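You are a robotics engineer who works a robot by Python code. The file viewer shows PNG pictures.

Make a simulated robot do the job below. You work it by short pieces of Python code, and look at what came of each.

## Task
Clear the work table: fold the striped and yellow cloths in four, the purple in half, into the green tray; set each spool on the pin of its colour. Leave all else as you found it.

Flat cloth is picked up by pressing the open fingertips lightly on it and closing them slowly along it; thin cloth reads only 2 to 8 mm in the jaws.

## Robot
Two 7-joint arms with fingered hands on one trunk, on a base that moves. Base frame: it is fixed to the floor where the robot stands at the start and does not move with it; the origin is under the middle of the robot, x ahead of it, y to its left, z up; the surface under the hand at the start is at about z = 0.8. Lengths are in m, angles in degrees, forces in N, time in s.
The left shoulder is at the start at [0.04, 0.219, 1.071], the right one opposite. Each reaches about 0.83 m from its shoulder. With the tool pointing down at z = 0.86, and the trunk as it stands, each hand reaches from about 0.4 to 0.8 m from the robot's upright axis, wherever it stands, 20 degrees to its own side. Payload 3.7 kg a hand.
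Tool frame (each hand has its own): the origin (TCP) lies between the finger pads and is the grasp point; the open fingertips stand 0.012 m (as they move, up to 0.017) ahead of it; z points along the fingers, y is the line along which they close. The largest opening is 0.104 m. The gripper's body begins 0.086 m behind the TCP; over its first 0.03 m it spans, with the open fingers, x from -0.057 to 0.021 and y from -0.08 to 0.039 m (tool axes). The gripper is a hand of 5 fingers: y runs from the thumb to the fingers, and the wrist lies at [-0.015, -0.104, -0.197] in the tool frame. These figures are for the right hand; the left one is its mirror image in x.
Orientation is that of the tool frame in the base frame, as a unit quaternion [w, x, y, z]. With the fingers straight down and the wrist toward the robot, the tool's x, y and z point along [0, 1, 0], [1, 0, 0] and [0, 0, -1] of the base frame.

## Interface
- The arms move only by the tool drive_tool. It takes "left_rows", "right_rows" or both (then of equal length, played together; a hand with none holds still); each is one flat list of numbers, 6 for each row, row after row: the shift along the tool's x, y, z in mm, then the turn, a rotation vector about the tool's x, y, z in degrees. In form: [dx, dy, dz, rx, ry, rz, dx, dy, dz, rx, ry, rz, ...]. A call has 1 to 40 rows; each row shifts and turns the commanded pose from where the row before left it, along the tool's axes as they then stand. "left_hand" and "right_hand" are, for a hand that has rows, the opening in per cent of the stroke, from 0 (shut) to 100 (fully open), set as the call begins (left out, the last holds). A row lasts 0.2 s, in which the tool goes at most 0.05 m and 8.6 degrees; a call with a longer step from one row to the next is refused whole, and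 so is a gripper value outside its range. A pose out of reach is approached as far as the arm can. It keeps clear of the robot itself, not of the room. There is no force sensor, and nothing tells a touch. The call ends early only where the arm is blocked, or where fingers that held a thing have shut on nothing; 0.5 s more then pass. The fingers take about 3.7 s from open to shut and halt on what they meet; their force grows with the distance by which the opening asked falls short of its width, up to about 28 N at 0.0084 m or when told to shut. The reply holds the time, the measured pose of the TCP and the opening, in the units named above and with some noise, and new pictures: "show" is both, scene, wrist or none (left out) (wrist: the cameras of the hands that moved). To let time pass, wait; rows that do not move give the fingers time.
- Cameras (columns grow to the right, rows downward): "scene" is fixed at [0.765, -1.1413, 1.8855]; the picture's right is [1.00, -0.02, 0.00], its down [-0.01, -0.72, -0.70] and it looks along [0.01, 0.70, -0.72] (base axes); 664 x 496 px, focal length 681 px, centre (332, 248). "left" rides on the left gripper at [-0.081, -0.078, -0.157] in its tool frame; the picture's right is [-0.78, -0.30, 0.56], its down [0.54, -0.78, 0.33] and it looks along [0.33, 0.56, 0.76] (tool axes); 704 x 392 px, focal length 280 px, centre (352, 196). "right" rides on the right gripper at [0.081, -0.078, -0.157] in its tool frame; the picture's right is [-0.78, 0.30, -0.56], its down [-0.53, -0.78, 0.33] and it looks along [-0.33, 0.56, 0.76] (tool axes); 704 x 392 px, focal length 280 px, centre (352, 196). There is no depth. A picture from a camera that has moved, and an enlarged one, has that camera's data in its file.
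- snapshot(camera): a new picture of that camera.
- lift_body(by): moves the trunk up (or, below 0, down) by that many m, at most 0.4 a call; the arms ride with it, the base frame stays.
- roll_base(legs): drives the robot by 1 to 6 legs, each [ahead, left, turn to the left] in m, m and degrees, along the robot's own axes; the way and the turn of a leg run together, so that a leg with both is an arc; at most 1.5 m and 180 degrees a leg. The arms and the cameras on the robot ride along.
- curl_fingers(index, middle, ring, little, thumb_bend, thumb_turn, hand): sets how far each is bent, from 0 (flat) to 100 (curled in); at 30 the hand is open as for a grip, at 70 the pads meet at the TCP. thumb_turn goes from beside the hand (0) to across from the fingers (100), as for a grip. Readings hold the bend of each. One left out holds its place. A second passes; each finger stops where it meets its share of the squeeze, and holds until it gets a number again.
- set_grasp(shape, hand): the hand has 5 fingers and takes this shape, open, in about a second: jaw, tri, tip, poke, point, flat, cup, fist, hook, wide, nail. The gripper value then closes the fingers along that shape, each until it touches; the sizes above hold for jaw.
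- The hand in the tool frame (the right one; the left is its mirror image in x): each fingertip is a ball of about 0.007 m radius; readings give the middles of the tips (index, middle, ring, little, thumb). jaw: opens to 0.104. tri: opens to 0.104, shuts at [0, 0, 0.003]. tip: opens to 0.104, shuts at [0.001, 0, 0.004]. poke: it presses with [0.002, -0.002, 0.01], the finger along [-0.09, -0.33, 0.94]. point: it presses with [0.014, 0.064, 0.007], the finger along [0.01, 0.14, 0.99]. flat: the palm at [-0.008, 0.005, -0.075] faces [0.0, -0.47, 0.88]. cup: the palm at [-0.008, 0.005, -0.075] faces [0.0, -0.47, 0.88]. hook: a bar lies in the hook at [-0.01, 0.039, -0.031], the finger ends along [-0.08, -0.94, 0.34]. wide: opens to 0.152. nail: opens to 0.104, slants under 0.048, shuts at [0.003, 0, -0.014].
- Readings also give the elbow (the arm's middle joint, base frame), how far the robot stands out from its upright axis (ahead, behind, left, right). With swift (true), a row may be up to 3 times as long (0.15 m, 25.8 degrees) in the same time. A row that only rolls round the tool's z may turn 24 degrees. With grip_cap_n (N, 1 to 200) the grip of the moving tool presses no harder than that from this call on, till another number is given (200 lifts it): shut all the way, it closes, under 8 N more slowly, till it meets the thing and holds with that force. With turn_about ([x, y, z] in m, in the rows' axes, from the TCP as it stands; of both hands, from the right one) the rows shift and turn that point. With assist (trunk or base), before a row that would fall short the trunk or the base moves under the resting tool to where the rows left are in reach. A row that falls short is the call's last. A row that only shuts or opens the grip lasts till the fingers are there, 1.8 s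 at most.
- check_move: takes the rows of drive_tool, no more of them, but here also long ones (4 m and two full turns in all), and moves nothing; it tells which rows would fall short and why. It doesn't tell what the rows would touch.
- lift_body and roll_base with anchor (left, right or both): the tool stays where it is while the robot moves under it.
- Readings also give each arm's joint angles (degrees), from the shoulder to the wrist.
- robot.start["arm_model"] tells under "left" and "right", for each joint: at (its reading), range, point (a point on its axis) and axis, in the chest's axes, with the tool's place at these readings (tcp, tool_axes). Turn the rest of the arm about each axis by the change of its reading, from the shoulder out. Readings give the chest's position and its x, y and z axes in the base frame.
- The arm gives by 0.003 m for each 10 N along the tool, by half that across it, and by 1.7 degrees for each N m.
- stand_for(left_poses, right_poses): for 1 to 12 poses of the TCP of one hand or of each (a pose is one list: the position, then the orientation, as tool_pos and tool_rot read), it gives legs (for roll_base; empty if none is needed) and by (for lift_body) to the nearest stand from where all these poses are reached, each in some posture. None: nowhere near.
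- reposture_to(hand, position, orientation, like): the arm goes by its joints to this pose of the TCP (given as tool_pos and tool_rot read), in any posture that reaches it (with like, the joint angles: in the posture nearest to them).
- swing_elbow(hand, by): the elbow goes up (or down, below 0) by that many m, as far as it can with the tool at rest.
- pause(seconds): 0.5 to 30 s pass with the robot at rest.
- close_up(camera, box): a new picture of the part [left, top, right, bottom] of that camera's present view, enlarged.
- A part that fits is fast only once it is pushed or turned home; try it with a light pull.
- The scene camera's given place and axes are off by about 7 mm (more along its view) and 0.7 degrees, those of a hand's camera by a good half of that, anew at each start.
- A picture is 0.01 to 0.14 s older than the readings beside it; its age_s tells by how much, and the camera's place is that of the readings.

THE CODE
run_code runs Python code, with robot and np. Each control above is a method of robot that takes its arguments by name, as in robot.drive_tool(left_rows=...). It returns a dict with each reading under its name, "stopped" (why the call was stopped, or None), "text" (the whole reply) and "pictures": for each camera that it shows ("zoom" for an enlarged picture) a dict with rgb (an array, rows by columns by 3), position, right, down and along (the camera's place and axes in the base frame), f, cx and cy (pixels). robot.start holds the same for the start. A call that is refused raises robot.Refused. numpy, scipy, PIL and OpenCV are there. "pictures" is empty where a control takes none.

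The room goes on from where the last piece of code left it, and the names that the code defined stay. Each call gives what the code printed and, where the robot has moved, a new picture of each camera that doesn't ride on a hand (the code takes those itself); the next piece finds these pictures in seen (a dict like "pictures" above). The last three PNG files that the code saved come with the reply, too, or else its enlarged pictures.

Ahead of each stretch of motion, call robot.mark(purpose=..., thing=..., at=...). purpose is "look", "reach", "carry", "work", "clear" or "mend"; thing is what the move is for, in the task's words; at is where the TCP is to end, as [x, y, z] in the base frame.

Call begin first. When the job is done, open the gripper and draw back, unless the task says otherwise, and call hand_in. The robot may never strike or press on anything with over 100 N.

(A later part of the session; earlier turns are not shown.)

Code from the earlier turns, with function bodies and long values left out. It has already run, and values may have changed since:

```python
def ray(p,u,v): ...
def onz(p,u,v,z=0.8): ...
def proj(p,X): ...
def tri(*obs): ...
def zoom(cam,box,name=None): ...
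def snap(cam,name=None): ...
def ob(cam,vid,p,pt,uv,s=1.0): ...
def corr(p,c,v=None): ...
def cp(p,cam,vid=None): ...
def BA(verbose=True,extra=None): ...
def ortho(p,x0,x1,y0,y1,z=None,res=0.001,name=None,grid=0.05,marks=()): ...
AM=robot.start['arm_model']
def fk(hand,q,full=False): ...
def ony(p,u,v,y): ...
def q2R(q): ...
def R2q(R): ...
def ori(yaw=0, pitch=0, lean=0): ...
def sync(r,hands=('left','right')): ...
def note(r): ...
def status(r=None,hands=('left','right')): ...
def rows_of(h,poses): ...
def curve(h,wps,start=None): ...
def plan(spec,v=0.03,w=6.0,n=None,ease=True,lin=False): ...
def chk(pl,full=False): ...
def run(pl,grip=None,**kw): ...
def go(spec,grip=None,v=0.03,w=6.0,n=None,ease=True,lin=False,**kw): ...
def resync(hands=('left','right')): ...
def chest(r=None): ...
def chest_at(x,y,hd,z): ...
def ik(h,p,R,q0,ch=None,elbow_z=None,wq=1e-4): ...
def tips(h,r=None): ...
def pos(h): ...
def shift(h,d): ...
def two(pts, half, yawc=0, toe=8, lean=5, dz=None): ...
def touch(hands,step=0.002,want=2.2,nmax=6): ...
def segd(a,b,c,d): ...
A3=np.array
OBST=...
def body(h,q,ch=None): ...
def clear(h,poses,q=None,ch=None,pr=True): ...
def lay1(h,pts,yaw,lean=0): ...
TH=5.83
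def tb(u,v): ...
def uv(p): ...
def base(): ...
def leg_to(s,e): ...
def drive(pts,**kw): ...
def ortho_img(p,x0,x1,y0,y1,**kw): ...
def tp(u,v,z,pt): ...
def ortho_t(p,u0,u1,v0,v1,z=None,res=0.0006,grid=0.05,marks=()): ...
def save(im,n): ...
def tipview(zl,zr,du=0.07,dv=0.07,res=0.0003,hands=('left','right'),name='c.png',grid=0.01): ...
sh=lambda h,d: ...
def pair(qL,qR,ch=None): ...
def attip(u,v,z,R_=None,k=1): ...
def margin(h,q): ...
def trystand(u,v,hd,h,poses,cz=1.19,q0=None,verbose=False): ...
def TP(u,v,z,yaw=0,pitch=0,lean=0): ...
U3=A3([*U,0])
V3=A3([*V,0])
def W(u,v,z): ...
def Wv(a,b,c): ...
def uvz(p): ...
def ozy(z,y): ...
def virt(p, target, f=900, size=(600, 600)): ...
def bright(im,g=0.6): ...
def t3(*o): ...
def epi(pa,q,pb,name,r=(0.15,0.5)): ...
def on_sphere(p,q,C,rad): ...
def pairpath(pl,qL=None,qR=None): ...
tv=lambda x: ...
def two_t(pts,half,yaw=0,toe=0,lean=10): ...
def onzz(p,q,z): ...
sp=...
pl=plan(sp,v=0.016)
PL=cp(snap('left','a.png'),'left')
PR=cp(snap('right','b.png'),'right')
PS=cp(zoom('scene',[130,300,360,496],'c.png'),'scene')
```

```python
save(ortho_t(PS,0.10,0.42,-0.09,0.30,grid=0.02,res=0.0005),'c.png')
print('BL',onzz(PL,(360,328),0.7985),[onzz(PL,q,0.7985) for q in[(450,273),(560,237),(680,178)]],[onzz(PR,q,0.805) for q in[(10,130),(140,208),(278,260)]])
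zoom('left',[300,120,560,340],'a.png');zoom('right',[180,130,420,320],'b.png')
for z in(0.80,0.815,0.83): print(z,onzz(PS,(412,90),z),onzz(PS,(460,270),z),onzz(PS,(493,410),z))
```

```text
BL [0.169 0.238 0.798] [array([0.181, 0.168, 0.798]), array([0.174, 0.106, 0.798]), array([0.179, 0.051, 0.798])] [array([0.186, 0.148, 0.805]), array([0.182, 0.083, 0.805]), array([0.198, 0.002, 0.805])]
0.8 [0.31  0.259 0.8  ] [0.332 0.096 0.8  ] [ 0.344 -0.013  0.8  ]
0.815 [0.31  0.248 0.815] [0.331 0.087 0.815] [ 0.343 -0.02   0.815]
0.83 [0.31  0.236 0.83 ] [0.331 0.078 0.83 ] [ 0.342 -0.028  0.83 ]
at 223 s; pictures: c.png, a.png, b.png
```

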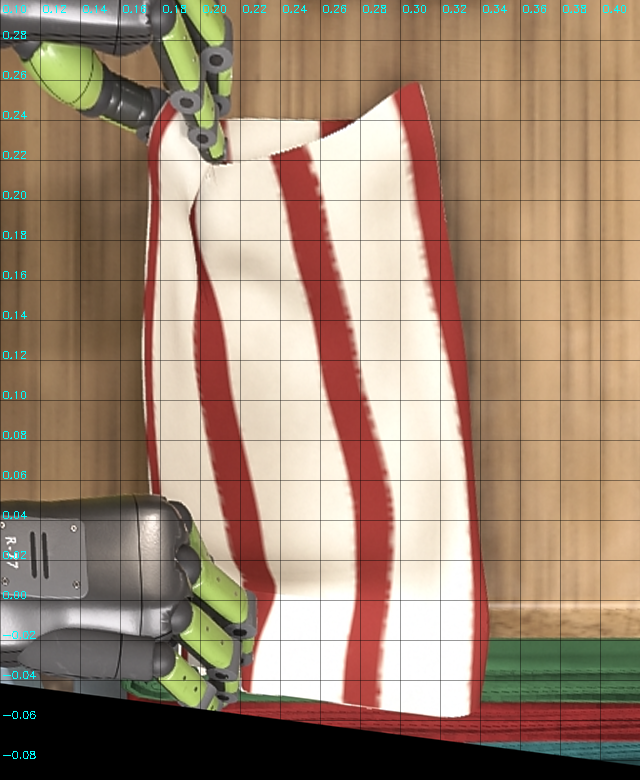

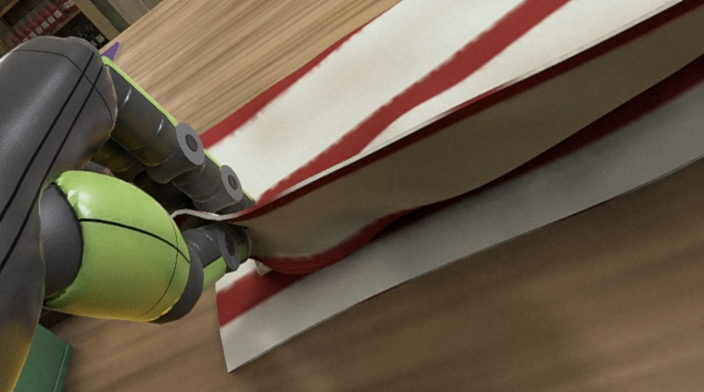

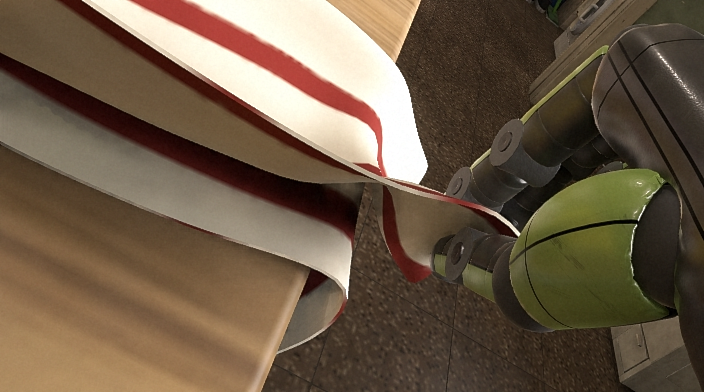

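```python
robot.mark(purpose='mend',thing='striped cloth',at=list(W(0.235,0.104,0.826)))
sp=two_t([(0.25,0.10,0.89,23),(0.32,0.108,0.94,20),(0.368,0.11,0.945,19)],0.123,lean=1,yaw=0)
r=go(sp,v=0.022)
sp=two_t([(0.335,0.108,0.925,21),(0.29,0.106,0.885,24),(0.256,0.104,0.848,27),(0.24,0.104,0.828,28)],0.123,lean=1,yaw=0)
r=go(sp,v=0.016);status()
PL=cp(snap('left','a.png'),'left');PR=cp(snap('right','b.png'),'right');PS=cp(zoom('scene',[130,300,360,496]),'scene')
save(ortho_t(PS,0.10,0.42,-0.09,0.30,grid=0.02,res=0.0005),'c.png')
```

```text
t 229.7 stopped None base [0.0379, -0.4529, 17.2] chest z 1.1896
  left [ 0.621  -0.361   0.8246] err mm [-1.3 -0.4  0.1] deg [ 0.1 -0.1 -0.2] w 0.0 bend [68.0, 71.0, 72.0, 72.0, 72.0, 100.0] 
     q [60.4, 7.3, -95.3, 77.3, -6.9, -59.9, 93.8] elbow [0.268, -0.1321, 1.032]
  right [ 0.6478 -0.605   0.8315] err mm [0.5 0.3 0. ] deg [ 0.1 -0.2  0.1] w 0.0 bend [69.0, 71.0, 72.0, 72.0, 70.0, 100.0] 
     q [43.8, 62.1, -77.8, 106.4, -14.0, -53.3, 100.0] elbow [0.3318, -0.8761, 1.073]
at 230 s; pictures: scene, a.png, b.png, c.png
```

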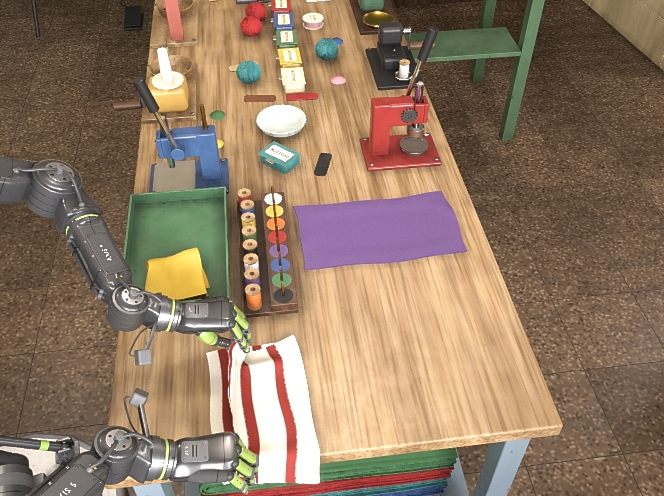

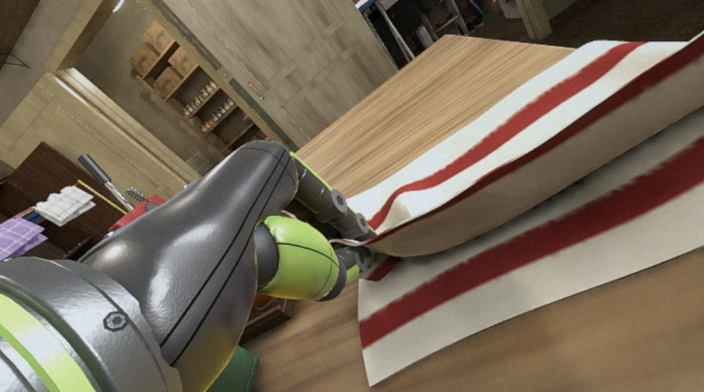

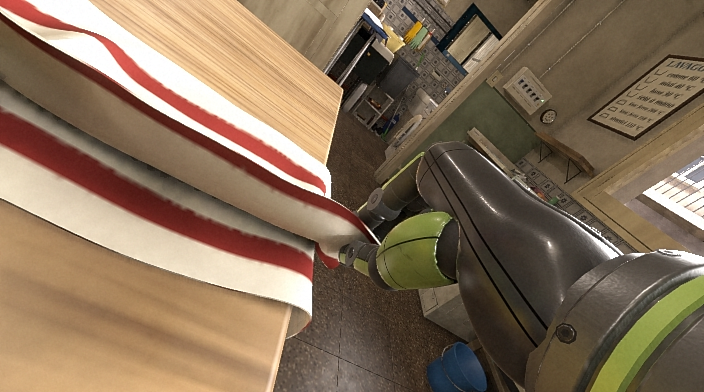

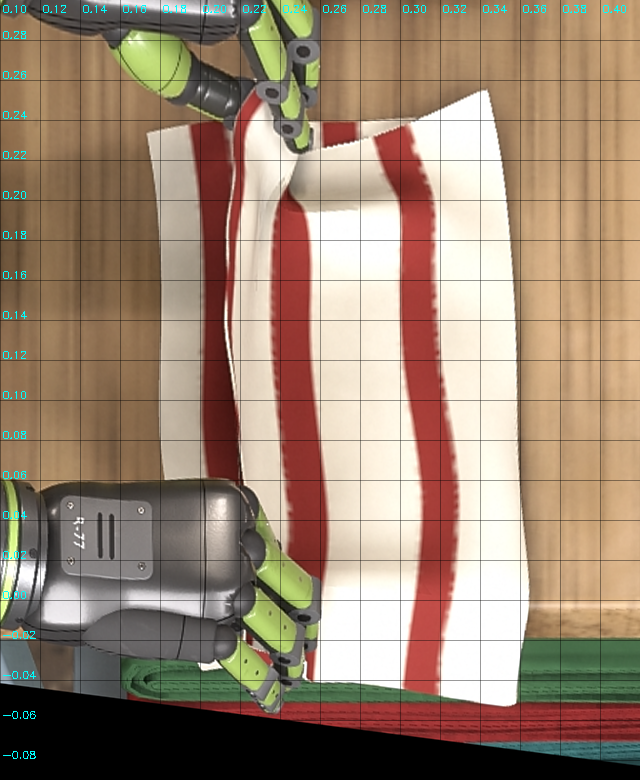

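```python
robot.mark(purpose='clear',thing='striped cloth',at=list(W(0.14,0.104,0.93)))
sp=two_t([(0.232,0.104,0.832,25),(0.212,0.104,0.838,18),(0.18,0.104,0.846,10)],0.123,lean=1,yaw=0)
r=go(sp,n=8,grip={'left':50,'right':50})
sp=two_t([(0.15,0.104,0.875,5),(0.12,0.11,0.95,0)],0.135,lean=1,yaw=5)
r=go(sp,v=0.028);status()
PL=cp(snap('left','a.png'),'left');PR=cp(snap('right','b.png'),'right');PS=cp(zoom('scene',[130,300,360,496]),'scene')
save(ortho_t(PS,0.10,0.42,-0.09,0.30,grid=0.02,res=0.0005),'c.png')
```

```text
t 234.2 stopped None base [0.0379, -0.4529, 17.2] chest z 1.1893
  left [ 0.4884 -0.3565  0.9468] err mm [-1.   0.1  0.3] deg [ 0.4 -0.2  0.2] w 0.0522 bend [50.0, 50.0, 50.0, 50.0, 50.0, 100.0] 
     q [74.6, 15.1, -82.5, 108.1, 39.5, -92.6, 81.9] elbow [0.2809, -0.084, 1.1101]
  right [ 0.5404 -0.6218  0.9537] err mm [ 0.2 -0.   0.2] deg [ 0.1 -0.   0. ] w 0.0514 bend [50.0, 50.0, 50.0, 50.0, 50.0, 100.0] 
     q [68.1, 78.0, -74.3, 128.7, 50.9, -68.3, 63.4] elbow [0.3068, -0.9211, 1.163]
at 234 s; pictures: scene, a.png, b.png, c.png
```

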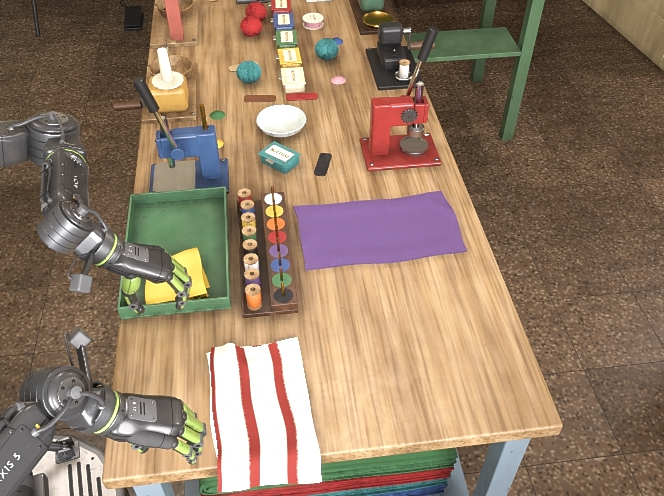

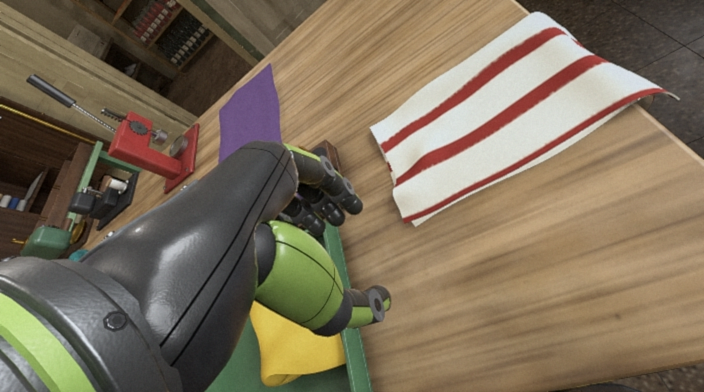

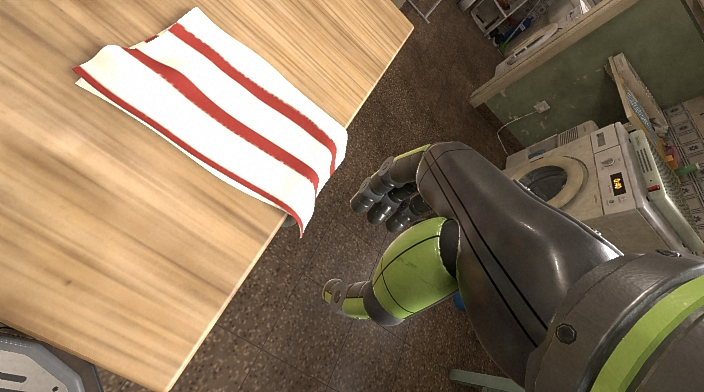

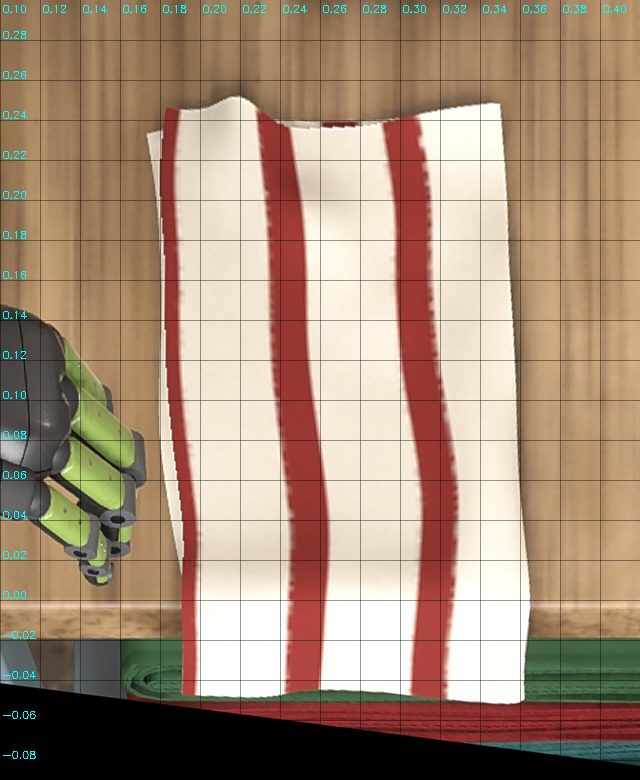

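```python
PR=cp(zoom('right',[250,100,390,260],'a.png'),'right');PL=cp(zoom('left',[510,0,704,130],'b.png'),'left');PS=cp(zoom('scene',[200,430,335,496],'c.png'),'scene')
```

```text
at 234 s; pictures: a.png, b.png, c.png
```

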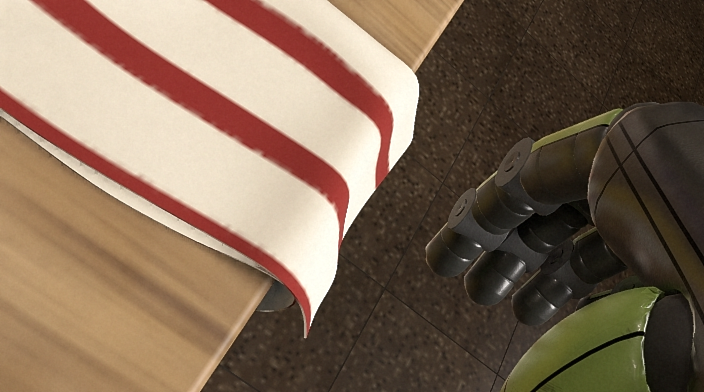

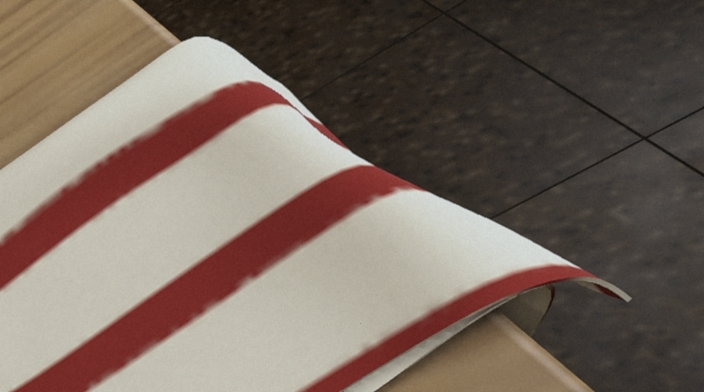

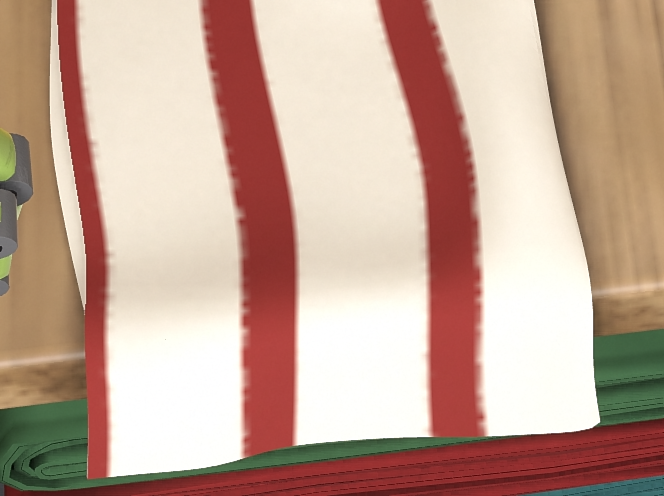

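```python
t3((PS,88,479),(PR,306,338),(PL,630,301));t3((PS,599,424),(PR,413,143));t3((PS,460,436),(PR,380,186));t3((PS,270,452),(PR,341,246))
print('table edge in R cam',[onzz(PR,q,0.803) for q in[(440,25),(260,295),(205,385)]],'S',[onzz(PS,q,0.798) for q in[(20,362),(640,287)]])
def onu(p,q,u):
    o,d=ray(p,*q);t=(u-uv(o)[0])/(d@U3);return uvz(o+d*t).round(4)
print('bottom edge',[onu(PR,q,0.192) for q in[(275,280),(296,300),(280,311),(260,310)]],[onu(PL,q,0.192) for q in[(500,305),(552,290),(535,335)]])
```

```text
[ 0.1884 -0.0345  0.7729] [0.0006, 0.004, 0.0036]
[ 0.3617 -0.0338  0.7611] [0.003, 0.003]
[ 0.314  -0.0305  0.7605] [0.0017, 0.0017]
[ 0.2511 -0.0292  0.7699] [0.0021, 0.0021]
table edge in R cam [array([ 0.419, -0.001,  0.803]), array([0.184, 0.001, 0.803]), array([ 0.134, -0.001,  0.803])] S [array([ 0.168, -0.001,  0.798]), array([ 0.382, -0.001,  0.798])]
bottom edge [array([ 0.192 , -0.0007,  0.8084]), array([ 0.192 , -0.0154,  0.8038]), array([ 0.192 , -0.0155,  0.7825]), array([ 0.192 , -0.0086,  0.7691])] [array([0.192 , 0.0017, 0.7956]), array([ 0.192 , -0.0129,  0.7891]), array([ 0.192 , -0.0137,  0.7647])]
at 234 s; pictures: none, as the robot has not moved
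```

```python
robot.mark(purpose='reach',thing='striped cloth',at=list(W(0.27,-0.03,0.79)))
E2=[*tb(0.27,-0.63),TH+90]
r=drive([[*tb(-0.37,-0.05),TH+20],[*tb(-0.18,-0.46),TH+62],E2])
r=note(robot.lift_body(by=-0.12));sync(r);status();print(E2,uvz(pos('left')),uvz(pos('right')))
PL=cp(snap('left','a.png'),'left');PR=cp(snap('right','b.png'),'right')
```

```text
[[-0.0847, -0.2304, 8.63], [-0.1284, -0.444, 42.0], [-0.0566, -0.4825, 28.0]]
t 244.1 stopped None base [0.7277, -1.2121, 95.9] chest z 1.0695
  left [ 0.721  -0.7514  0.8265] err mm [0. 0. 0.] deg [0. 0. 0.] w 0.0522 bend [50.0, 50.0, 50.0, 50.0, 50.0, 100.0] 
     q [74.3, 15.1, -82.2, 107.8, 39.6, -92.3, 81.7] elbow [0.4129, -0.9031, 0.9891]
  right [ 0.9915 -0.7524  0.8343] err mm [0. 0. 0.] deg [0. 0. 0.] w 0.0514 bend [50.0, 50.0, 50.0, 50.0, 50.0, 100.0] 
     q [66.9, 77.9, -72.9, 128.6, 50.9, -68.5, 63.1] elbow [1.24, -1.0389, 1.0418]
[np.float64(0.739197105090815), np.float64(-1.210115581046588), 95.83] [ 0.2985 -0.1718  0.8265] [ 0.5675 -0.2003  0.8343]
at 244 s; pictures: scene, a.png, b.png
```

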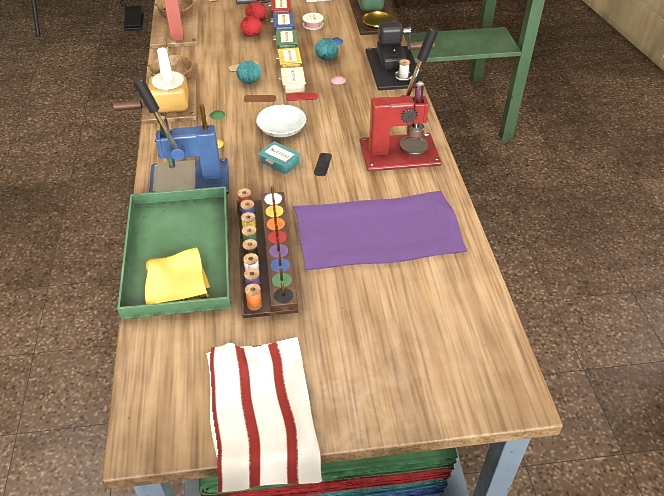

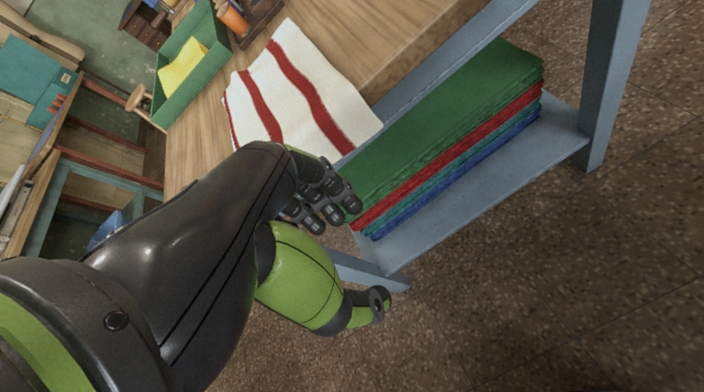

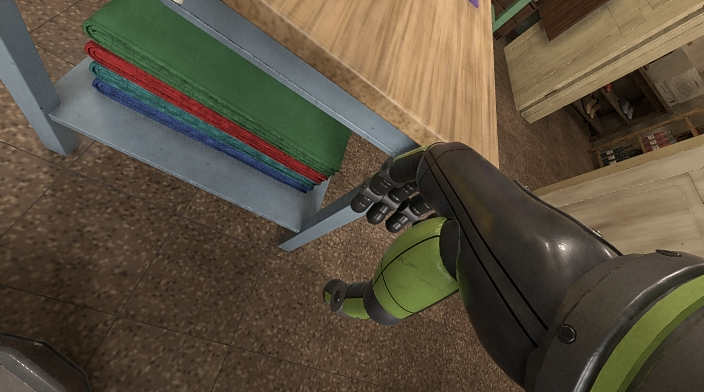

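```python
OLh=ori(TH+90-18,88,0);ORh=ori(TH+90+18,88,0)
pl=plan({'left':[(W(0.22,-0.14,0.80),ori(TH+80,45,0)),(W(0.182,-0.09,0.768),OLh)],'right':[(W(0.44,-0.15,0.805),ori(TH+97,45,0)),(W(0.36,-0.09,0.772),ORh)]},v=0.03,w=7)
chk(pl);pairpath(pl);clear('left',pl['left']);clear('right',pl['right'])
```

```text
check: every row is in reach
left fingertips at the last pose, as now bent (base frame): [[0.605, -0.678, 0.8], [0.588, -0.674, 0.8], [0.571, -0.675, 0.801], [0.554, -0.683, 0.804], [0.598, -0.68, 0.733]]
right fingertips at the last pose, as now bent (base frame): [[0.767, -0.661, 0.803], [0.782, -0.654, 0.803], [0.8, -0.651, 0.804], [0.818, -0.656, 0.806], [0.774, -0.661, 0.736]]
pair (np.float64(0.059), 'cam', 'cam', 4) [  52.   25. -114.   73.  -82.  -92.  146.] [  38.   31.  -89.   75. -100.  -78.  148.]
left min clearance (np.float64(0.831), 'palm', 'hub', 16) lowest 0.618 ik err 0.0 end q [  52.   25. -114.   73.  -82.  -92.  146.] elbow [ 0.367 -0.983  0.882]
right min clearance (np.float64(0.87), 'palm', 'col', 16) lowest 0.622 ik err 0.0 end q [  38.   31.  -89.   75. -100.  -78.  148.] elbow [ 1.072 -0.962  0.848]
at 244 s; pictures: scene
```

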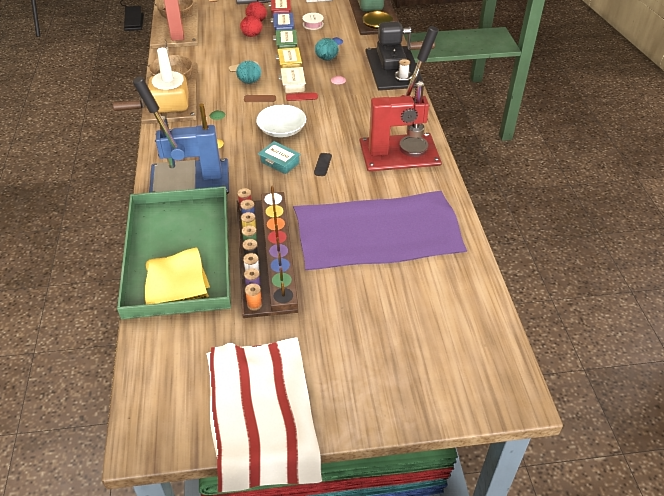

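```python
r=run(pl,grip={'left':80,'right':80});status()
PL=cp(snap('left','a.png'),'left');PR=cp(snap('right','b.png'),'right');PS=cp(zoom('scene',[170,400,350,496],'c.png'),'scene')
```

```text
t 248.5 stopped None base [0.7277, -1.2121, 95.9] chest z 1.0686
  left [ 0.5972 -0.6813  0.7674] err mm [ 0.4  0.5 -0.6] deg [-0.1 -0.  -0. ] w 0.0826 bend [38.0, 38.0, 38.0, 39.0, 38.0, 98.0] 
     q [50.8, 25.9, -111.7, 73.9, -83.5, -90.3, 145.6] elbow [0.3641, -0.9858, 0.8777]
  right [ 0.775  -0.6627  0.7702] err mm [ 1.1  1.1 -1.8] deg [-0.3 -0.2 -0.1] w 0.0833 bend [38.0, 38.0, 38.0, 38.0, 38.0, 99.0] 
     q [37.0, 31.5, -87.4, 75.8, -100.8, -76.7, 147.6] elbow [1.0741, -0.9658, 0.846]
at 249 s; pictures: scene, a.png, b.png, c.png
```

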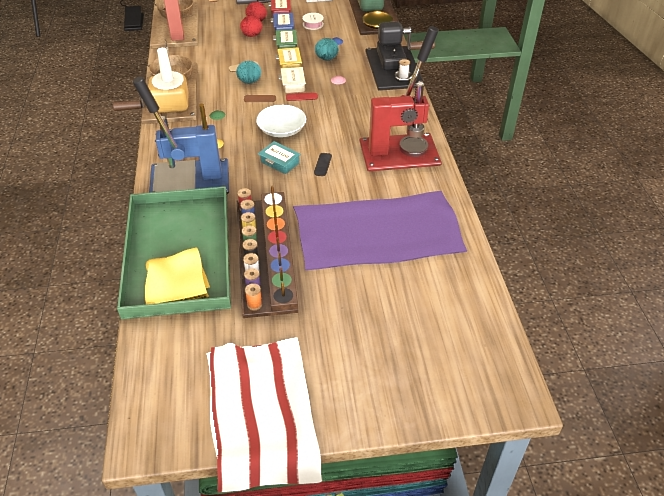

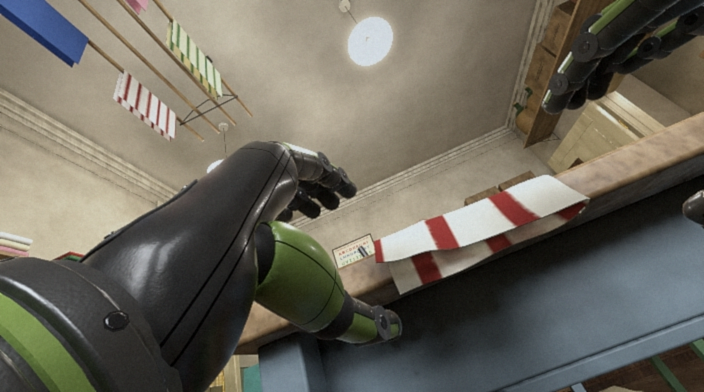

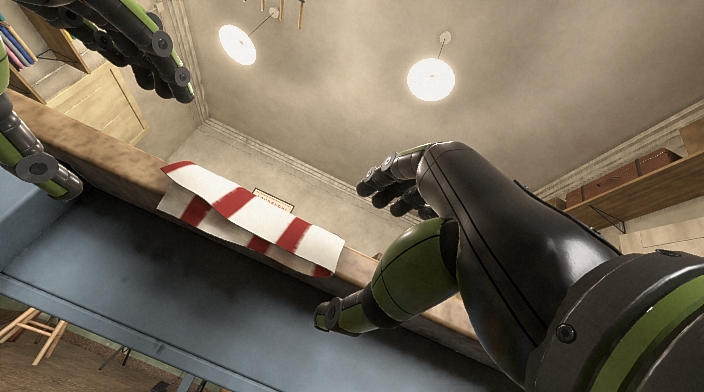

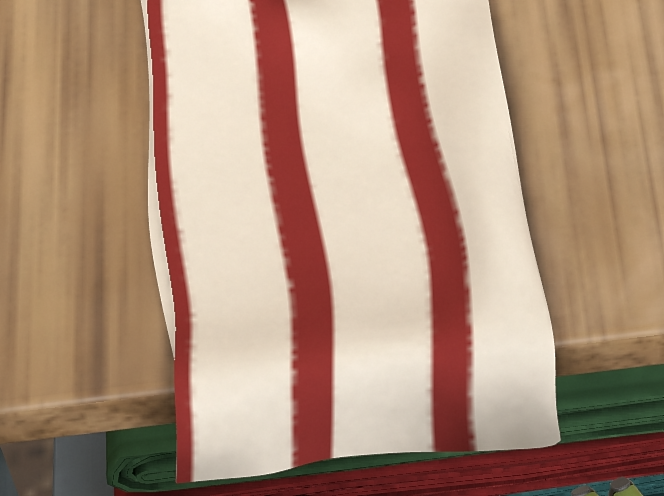

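```python
PL=cp(zoom('left',[350,150,610,320],'a.png'),'left');PR=cp(zoom('right',[130,140,370,300],'b.png'),'right')
```

```text
at 249 s; pictures: a.png, b.png
```

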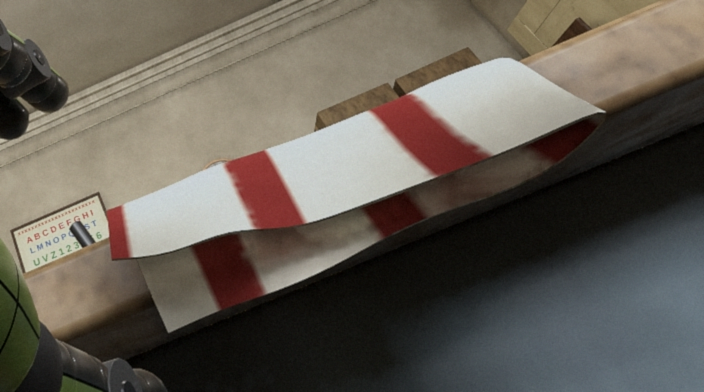

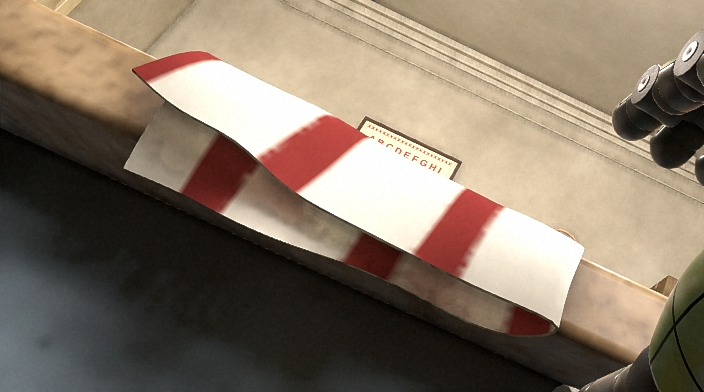

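```python
for n,a,b in [('top corner',(112,260),(132,70)),('bot corner',(168,333),(123,168)),('s6a',(221,309),(180,193)),('s6b',(265,293),(219,212)),('s5a',(385,238),(343,262)),('s5b',(427,218),(387,279)),('s4a',(557,163),(507,335)),('crease',(605,112),(556,328)),('t2',(305,224),(296,192)),('t3a',(438,176),(414,254)),('t3b',(491,155),(457,278))]:
    print(n,end=' ');t3((PL,*a),(PR,*b))
def onv(p,q,v):
    o,d=ray(p,*q);t=(v-uv(o)[1])/(d@V3);return uvz(o+d*t).round(4)
print('front-bottom edge',[onv(PL,q,0.0) for q in[(620,108),(700,72),(110,312)]],[onv(PR,q,0.0) for q in[(10,88),(100,132),(600,355)]])
print('top edge',[onv(PL,q,0.0) for q in[(560,42),(650,2),(50,272)]],[onv(PR,q,0.0) for q in[(50,10),(120,45),(640,288)]])
print('underside end',[onzz(PL,q,0.765) for q in[(620,158),(700,126),(140,355)]],[onzz(PR,q,0.765) for q in[(10,132),(100,175),(520,380)]])
print(tips('left'),tips('right'))
```

```text
top corner [ 0.1851 -0.0087  0.7865] [0.0047, 0.0047]
bot corner [0.1939 0.0147 0.7571] [0.0058, 0.0058]
s6a [0.218  0.0118 0.7568] [0.0053, 0.0053]
s6b [0.2364 0.0054 0.7547] [0.0053, 0.0053]
s5a [ 0.2863 -0.0014  0.7548] [0.0049, 0.0049]
s5b [ 0.3035 -0.0026  0.7553] [0.0049, 0.0049]
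s4a [ 0.3521 -0.008   0.7537] [0.004, 0.004]
crease [ 0.3654 -0.028   0.7584] [0.0033, 0.0033]
t2 [ 0.2607 -0.0109  0.7688] [0.0047, 0.0047]
t3a [ 0.3097 -0.0194  0.7635] [0.0043, 0.0043]
t3b [ 0.3272 -0.0242  0.7612] [0.0036, 0.0036]
front-bottom edge [array([ 0.3879, -0.    ,  0.761 ]), array([0.4198, 0.    , 0.7618]), array([ 0.1754, -0.    ,  0.7646])] [array([ 0.1512, -0.    ,  0.7694]), array([ 0.1864, -0.    ,  0.7679]), array([ 0.3893, -0.    ,  0.767 ])]
top edge [array([0.3893, 0.    , 0.7947]), array([0.4276, 0.    , 0.7952]), array([0.1569, 0.    , 0.7903])] [array([0.1402, 0.    , 0.8033]), array([ 0.1695, -0.    ,  0.802 ]), array([ 0.396 , -0.    ,  0.7987])]
underside end [array([0.446, 0.116, 0.765]), array([0.49 , 0.119, 0.765]), array([0.168, 0.112, 0.765])] [array([0.134, 0.044, 0.765]), array([0.171, 0.05 , 0.765]), array([0.374, 0.095, 0.765])]
[[ 0.6043 -0.6767  0.8161]
 [ 0.5879 -0.6729  0.8151]
 [ 0.5703 -0.6736  0.8163]
 [ 0.5517 -0.6847  0.8169]
 [ 0.5974 -0.6798  0.7171]] [[ 0.7673 -0.6595  0.8178]
 [ 0.7827 -0.6529  0.8184]
 [ 0.7993 -0.6496  0.8186]
 [ 0.8195 -0.6574  0.8205]
 [ 0.7745 -0.6623  0.7221]]
at 249 s; pictures: none, as the robot has not moved
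```

```python
for n,s,a,b in [('top corner',(176,483),(112,260),(132,70)),('crease',(560,441),(605,112),(556,328)),('t2',(333,458),(305,224),(296,192)),('t3b',(474,451),(491,155),(457,278))]:
    print(n);t3((PS,*s),(PL,*a));t3((PS,*s),(PR,*b))
print(uvz(PL['position']),uvz(PR['position']))
for u in(0.19,0.195,0.2): print(u,'botL',onu(PL,(168,333),u),'botR',onu(PR,(123,168),u))
for v in(-0.02,-0.01,0,0.01): print(v,onv(PL,(168,333),v),onv(PR,(123,168),v),onv(PL,(221,309),v),'|',onv(PR,(507,335),v),onv(PL,(557,163),v))
```

```text
top corner
[ 0.1875 -0.0339  0.7732] [0.0002, 0.0002]
[ 0.1935 -0.035   0.7819] [0.0058, 0.0058]
crease
[ 0.3643 -0.028   0.755 ] [0.0003, 0.0003]
[ 0.3645 -0.0308  0.761 ] [0.0009, 0.0009]
t2
[ 0.2579 -0.0249  0.7602] [0.0006, 0.0006]
[ 0.2621 -0.0279  0.7685] [0.0035, 0.0035]
t3b
[ 0.324  -0.0284  0.7564] [0.0004, 0.0004]
[ 0.3256 -0.0312  0.7629] [0.0021, 0.0021]
[ 0.2099 -0.2692  0.6962] [ 0.3346 -0.2642  0.6959]
0.19 botL [0.19   0.0722 0.7624] botR [0.19   0.0226 0.7648]
0.195 botL [ 0.195  -0.0134  0.7458] botR [0.195  0.0126 0.7625]
0.2 botL [ 0.2    -0.099   0.7292] botR [0.2    0.0027 0.7601]
-0.02 [ 0.1954 -0.02    0.7445] [ 0.2115 -0.02    0.7546] [ 0.2166 -0.02    0.7451] | [ 0.3516 -0.02    0.7549] [ 0.3448 -0.02    0.7471]
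-0.01 [ 0.1948 -0.01    0.7464] [ 0.2064 -0.01    0.757 ] [ 0.2169 -0.01    0.7471] | [ 0.3523 -0.01    0.7573] [ 0.3502 -0.01    0.7492]
0 [0.1942 0.     0.7484] [0.2014 0.     0.7594] [ 0.2171 -0.      0.7491] | [0.353  0.     0.7598] [0.3556 0.     0.7512]
0.01 [0.1936 0.01   0.7503] [0.1963 0.01   0.7618] [0.2174 0.01   0.751 ] | [0.3537 0.01   0.7622] [0.361  0.01   0.7533]
at 249 s; pictures: none, as the robot has not moved
```

```python
sp={'left':[(W(0.205,-0.03,0.779),OLh),(W(0.213,0.009,0.784),OLh),(W(0.213,0.009,0.799),OLh),(W(0.213,-0.018,0.801),OLh)],
    'right':[(W(0.349,-0.03,0.786),ORh),(W(0.343,0.007,0.791),ORh),(W(0.343,0.007,0.804),ORh),(W(0.343,-0.018,0.806),ORh)]}
pl=plan(sp,v=0.011);chk(pl);pairpath(pl)
r=run(pl);status()
PL=cp(zoom('left',[270,130,620,392],'a.png'),'left');PR=cp(zoom('right',[80,100,430,370],'b.png'),'right');PS=cp(zoom('scene',[170,400,350,496],'c.png'),'scene')
```

```text
check: every row is in reach
left fingertips at the last pose, as now bent (base frame): [[0.628, -0.603, 0.849], [0.612, -0.599, 0.848], [0.594, -0.599, 0.849], [0.577, -0.611, 0.85], [0.622, -0.606, 0.75]]
right fingertips at the last pose, as now bent (base frame): [[0.742, -0.591, 0.852], [0.758, -0.584, 0.852], [0.775, -0.58, 0.853], [0.795, -0.588, 0.855], [0.75, -0.592, 0.755]]
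pair (np.float64(0.025), 'cam', 'cam', 10) [  56.   18. -108.   63.  -79.  -82.  150.] [ 45.  25. -85.  66. -98. -70. 152.]
t 252.4 stopped None base [0.7277, -1.2121, 95.9] chest z 1.0694
  left [ 0.6209 -0.6069  0.7999] err mm [ 0.6  0.2 -1.1] deg [-0.2  0.1 -0.1] w 0.0826 bend [38.0, 38.0, 38.0, 39.0, 38.0, 98.0] 
     q [55.8, 18.7, -108.2, 63.4, -79.5, -82.1, 149.7] elbow [0.399, -0.955, 0.8921]
  right [ 0.7503 -0.5929  0.8042] err mm [ 0.6  1.  -1.8] deg [-0.2 -0.2  0.1] w 0.0833 bend [38.0, 38.0, 38.0, 38.0, 38.0, 99.0] 
     q [44.7, 25.5, -85.7, 66.7, -97.6, -70.1, 151.6] elbow [1.0398, -0.9311, 0.8621]
at 252 s; pictures: scene, a.png, b.png, c.png
```

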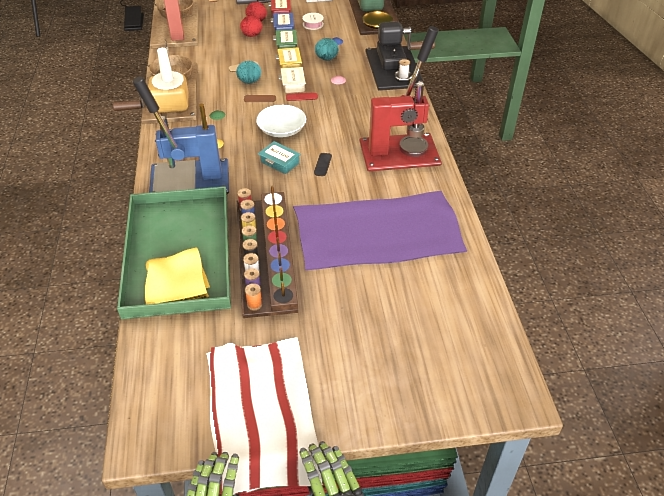

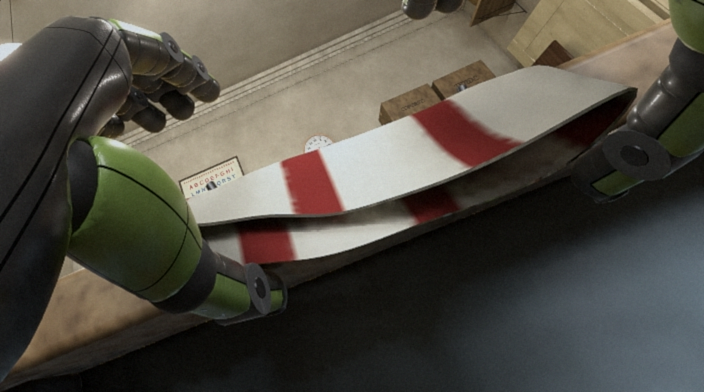

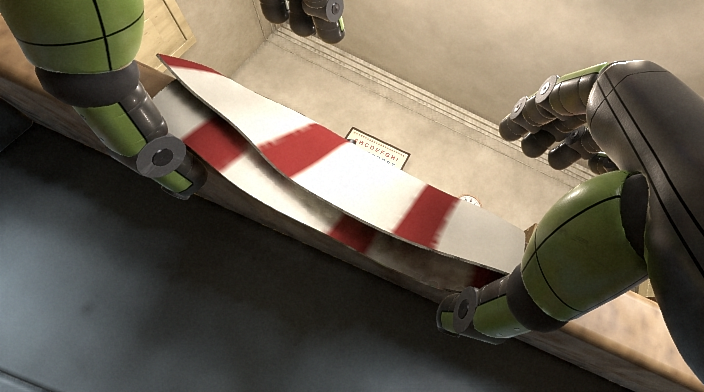

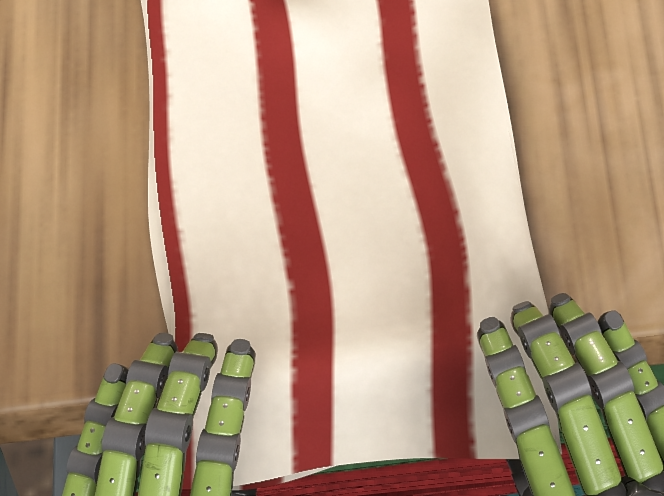

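```python
sp={'left':[(W(0.213,-0.028,0.801),OLh)],'right':[(W(0.343,-0.031,0.806),ORh)]}
pl=plan(sp,n=3)
for h in pl: pl[h]+= [pl[h][-1]]*5
r=run(pl,grip={'left':0,'right':0});status()
PL=cp(zoom('left',[270,130,620,392],'a.png'),'left');PR=cp(zoom('right',[80,100,430,370],'b.png'),'right');PS=cp(zoom('scene',[170,330,350,496],'c.png'),'scene')
```

```text
t 254.4 stopped None base [0.7277, -1.2121, 95.9] chest z 1.0693
  left [ 0.6224 -0.6162  0.8001] err mm [ 1.1  0.8 -0.9] deg [-0.1 -0.  -0. ] w 0.029 bend [60.0, 60.0, 60.0, 69.0, 58.0, 100.0] 
     q [55.4, 19.6, -108.2, 65.9, -79.8, -82.8, 148.2] elbow [0.394, -0.9581, 0.8919]
  right [ 0.7518 -0.6059  0.8044] err mm [ 0.8  0.9 -1.6] deg [-0.3 -0.2 -0.1] w 0.0294 bend [60.0, 61.0, 59.0, 61.0, 56.0, 100.0] 
     q [43.5, 27.1, -85.6, 70.2, -97.6, -70.6, 149.5] elbow [1.0489, -0.937, 0.8599]
at 256 s; pictures: scene, a.png, b.png, c.png
```

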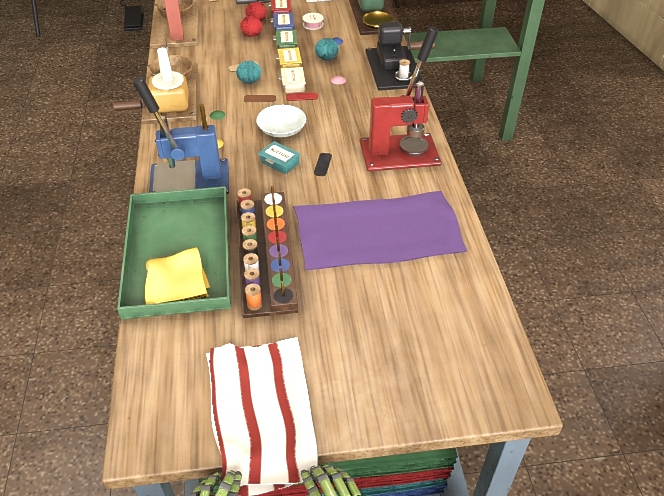

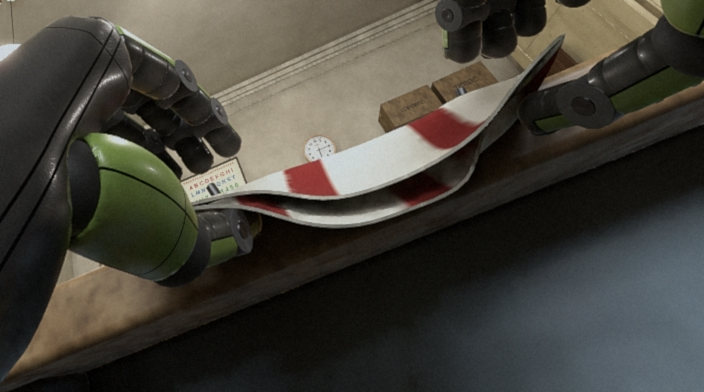

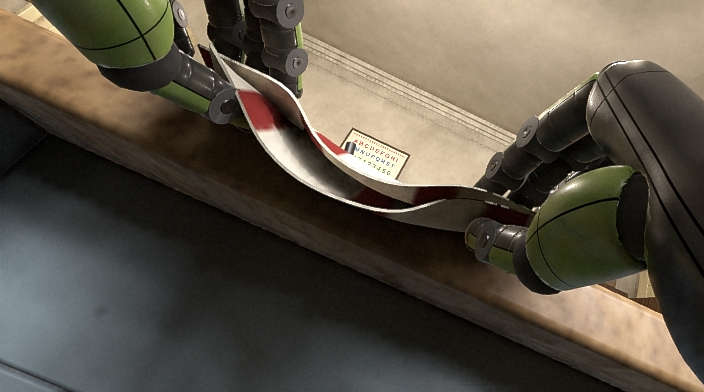

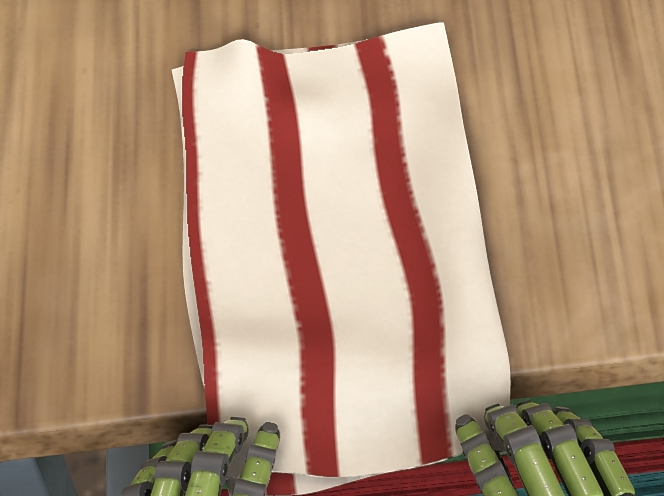

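```python
r=note(robot.pause(seconds=0.5));status();print(r['left_fingertips'],r['right_fingertips'])
PL=cp(zoom('left',[270,130,620,392],'a.png'),'left');PR=cp(zoom('right',[80,100,430,370],'b.png'),'right');PS=cp(zoom('scene',[180,420,340,496],'c.png'),'scene')
```

```text
t 256.7 stopped None base [0.7277, -1.2121, 95.9] chest z 1.0693
  left [ 0.6226 -0.6162  0.8001] err mm [ 1.3  0.8 -0.9] deg [-0.1 -0.  -0. ] w 0.0 bend [67.0, 69.0, 71.0, 72.0, 70.0, 100.0] 
     q [55.4, 19.6, -108.2, 65.8, -79.8, -82.8, 148.2] elbow [0.394, -0.9581, 0.8919]
  right [ 0.7515 -0.6059  0.8045] err mm [ 0.5  0.9 -1.5] deg [-0.3 -0.2 -0.1] w 0.0 bend [70.0, 71.0, 72.0, 72.0, 70.0, 100.0] 
     q [43.5, 27.0, -85.6, 70.2, -97.6, -70.6, 149.5] elbow [1.0482, -0.9373, 0.86]
[[-0.0056, 0.0051, 0.0054], [0.0058, 0.0062, 0.0056], [0.0283, 0.0004, 0.0017], [0.0431, 0.0021, -0.0121], [-0.0022, -0.0096, 0.0037]] [[0.0065, 0.0031, 0.0036], [-0.0101, 0.0021, 0.0046], [-0.0265, -0.0013, 0.0012], [-0.0416, 0.0011, -0.0122], [0.0019, -0.0089, 0.0026]]
at 257 s; pictures: scene, a.png, b.png, c.png
```

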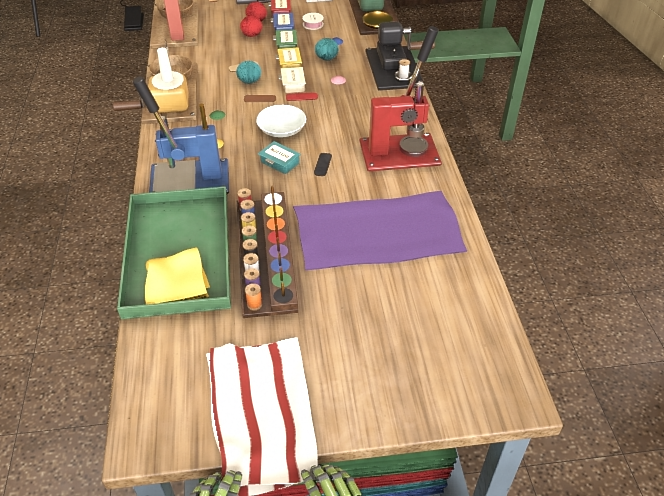

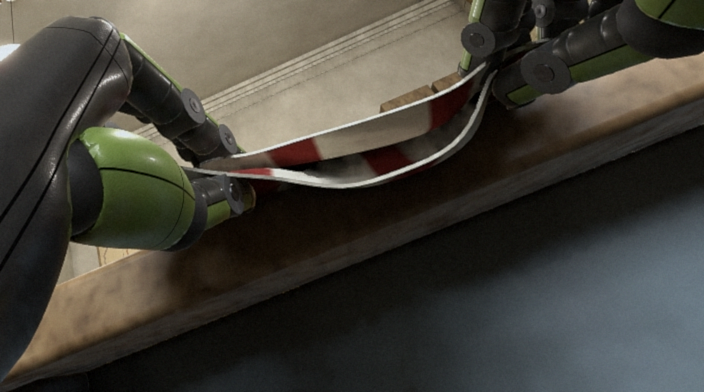

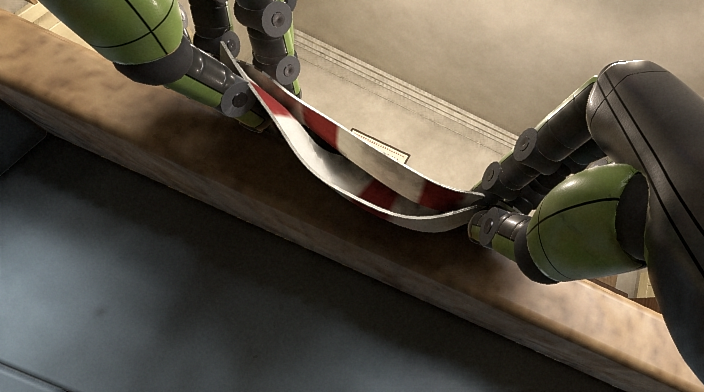

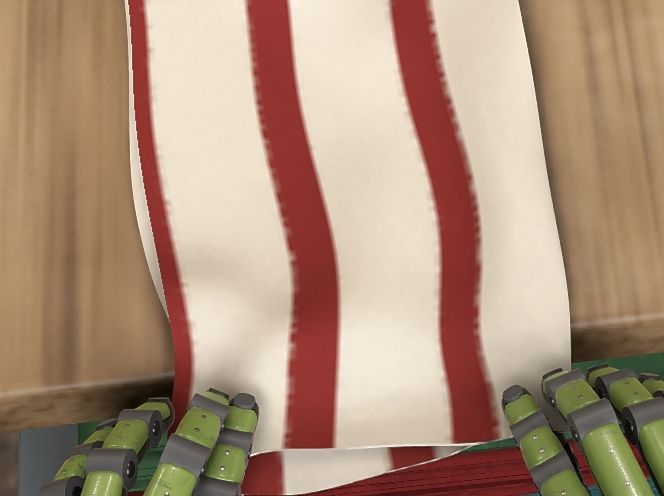

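```python
def twoW(pts,half,yaw,toe,lean): return two([(*tb(u,v),z,pt) for u,v,z,pt in pts],half,yawc=TH+yaw,toe=toe,lean=lean)
UC=0.115
seq=twoW([(UC,0.46,1.17,15),(UC,0.495,1.10,15),(UC,0.56,1.045,16),(UC,0.62,0.985,17),(UC,0.667,0.928,18),(UC,0.635,0.905,22),(UC,0.585,0.845,26),(UC,0.53,0.865,12),(UC,0.50,0.95,5)],0.066,90,5,14)
def evalstand(u,v,hd,cz,seq,verbose=False):
    ch=chest_at(*tb(u,v),TH+hd,cz);qs={'left':A3([80,20,-70,100,40,-80,80.]),'right':A3([85,45,-80,100,60,-70,40.])};em=0;mm={'left':99,'right':99};cl=9;pp=9
    for i in range(len(next(iter(seq.values())))):
        for h in seq:
            q,e,el=ik(h,*seq[h][i],qs[h],ch);qs[h]=q;em=max(em,e);rg=A3(AM[h]['range']);m=np.minimum(q-rg[:,0],rg[:,1]-q);mm[h]=min(mm[h],m.min())
            for n,(a,b,r_) in body(h,q,ch).items():
                for mname,(c,d,r2) in OBST.items(): cl=min(cl,segd(a,b,c,d)-r_-r2)
            if verbose: print('  ',h,q.round(0),uvz(el).round(3))
        if len(seq)==2: pp=min(pp,pair(qs['left'],qs['right'],ch)[0])
    return round(em,4),round(mm['left']),round(mm['right']),round(cl,3),pp
for cz in(1.13,1.19):
  for u,v,hd in[(-0.34,0.24,45),(-0.34,0.20,50),(-0.34,0.16,55),(-0.33,0.13,60),(-0.33,0.2,58),(-0.33,0.25,52)]: print(cz,u,v,hd,evalstand(u,v,hd,cz,seq))
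```

```text
1.13 -0.34 0.24 45 (np.float64(0.0), 0, 32, np.float64(0.067), np.float64(0.002))
1.13 -0.34 0.2 50 (np.float64(0.0), 0, 33, np.float64(0.067), np.float64(0.002))
1.13 -0.34 0.16 55 (np.float64(0.0), 0, 34, np.float64(0.067), np.float64(0.002))
1.13 -0.33 0.13 60 (np.float64(0.0), 0, 35, np.float64(0.067), np.float64(0.002))
1.13 -0.33 0.2 58 (np.float64(0.0), 0, 36, np.float64(0.067), np.float64(0.002))
1.13 -0.33 0.25 52 (np.float64(0.0), 0, 34, np.float64(0.067), np.float64(0.002))
1.19 -0.34 0.24 45 (np.float64(0.0), 0, 39, np.float64(0.067), np.float64(0.002))
1.19 -0.34 0.2 50 (np.float64(0.0), 0, 36, np.float64(0.067), np.float64(0.002))
1.19 -0.34 0.16 55 (np.float64(0.0), 0, 27, np.float64(0.067), np.float64(0.002))
1.19 -0.33 0.13 60 (np.float64(0.0), 0, 29, np.float64(0.067), np.float64(0.002))
1.19 -0.33 0.2 58 (np.float64(0.0), 0, 46, np.float64(0.067), np.float64(0.002))
1.19 -0.33 0.25 52 (np.float64(0.0), 0, 44, np.float64(0.067), np.float64(0.002))
at 257 s; pictures: none, as the robot has not moved
```

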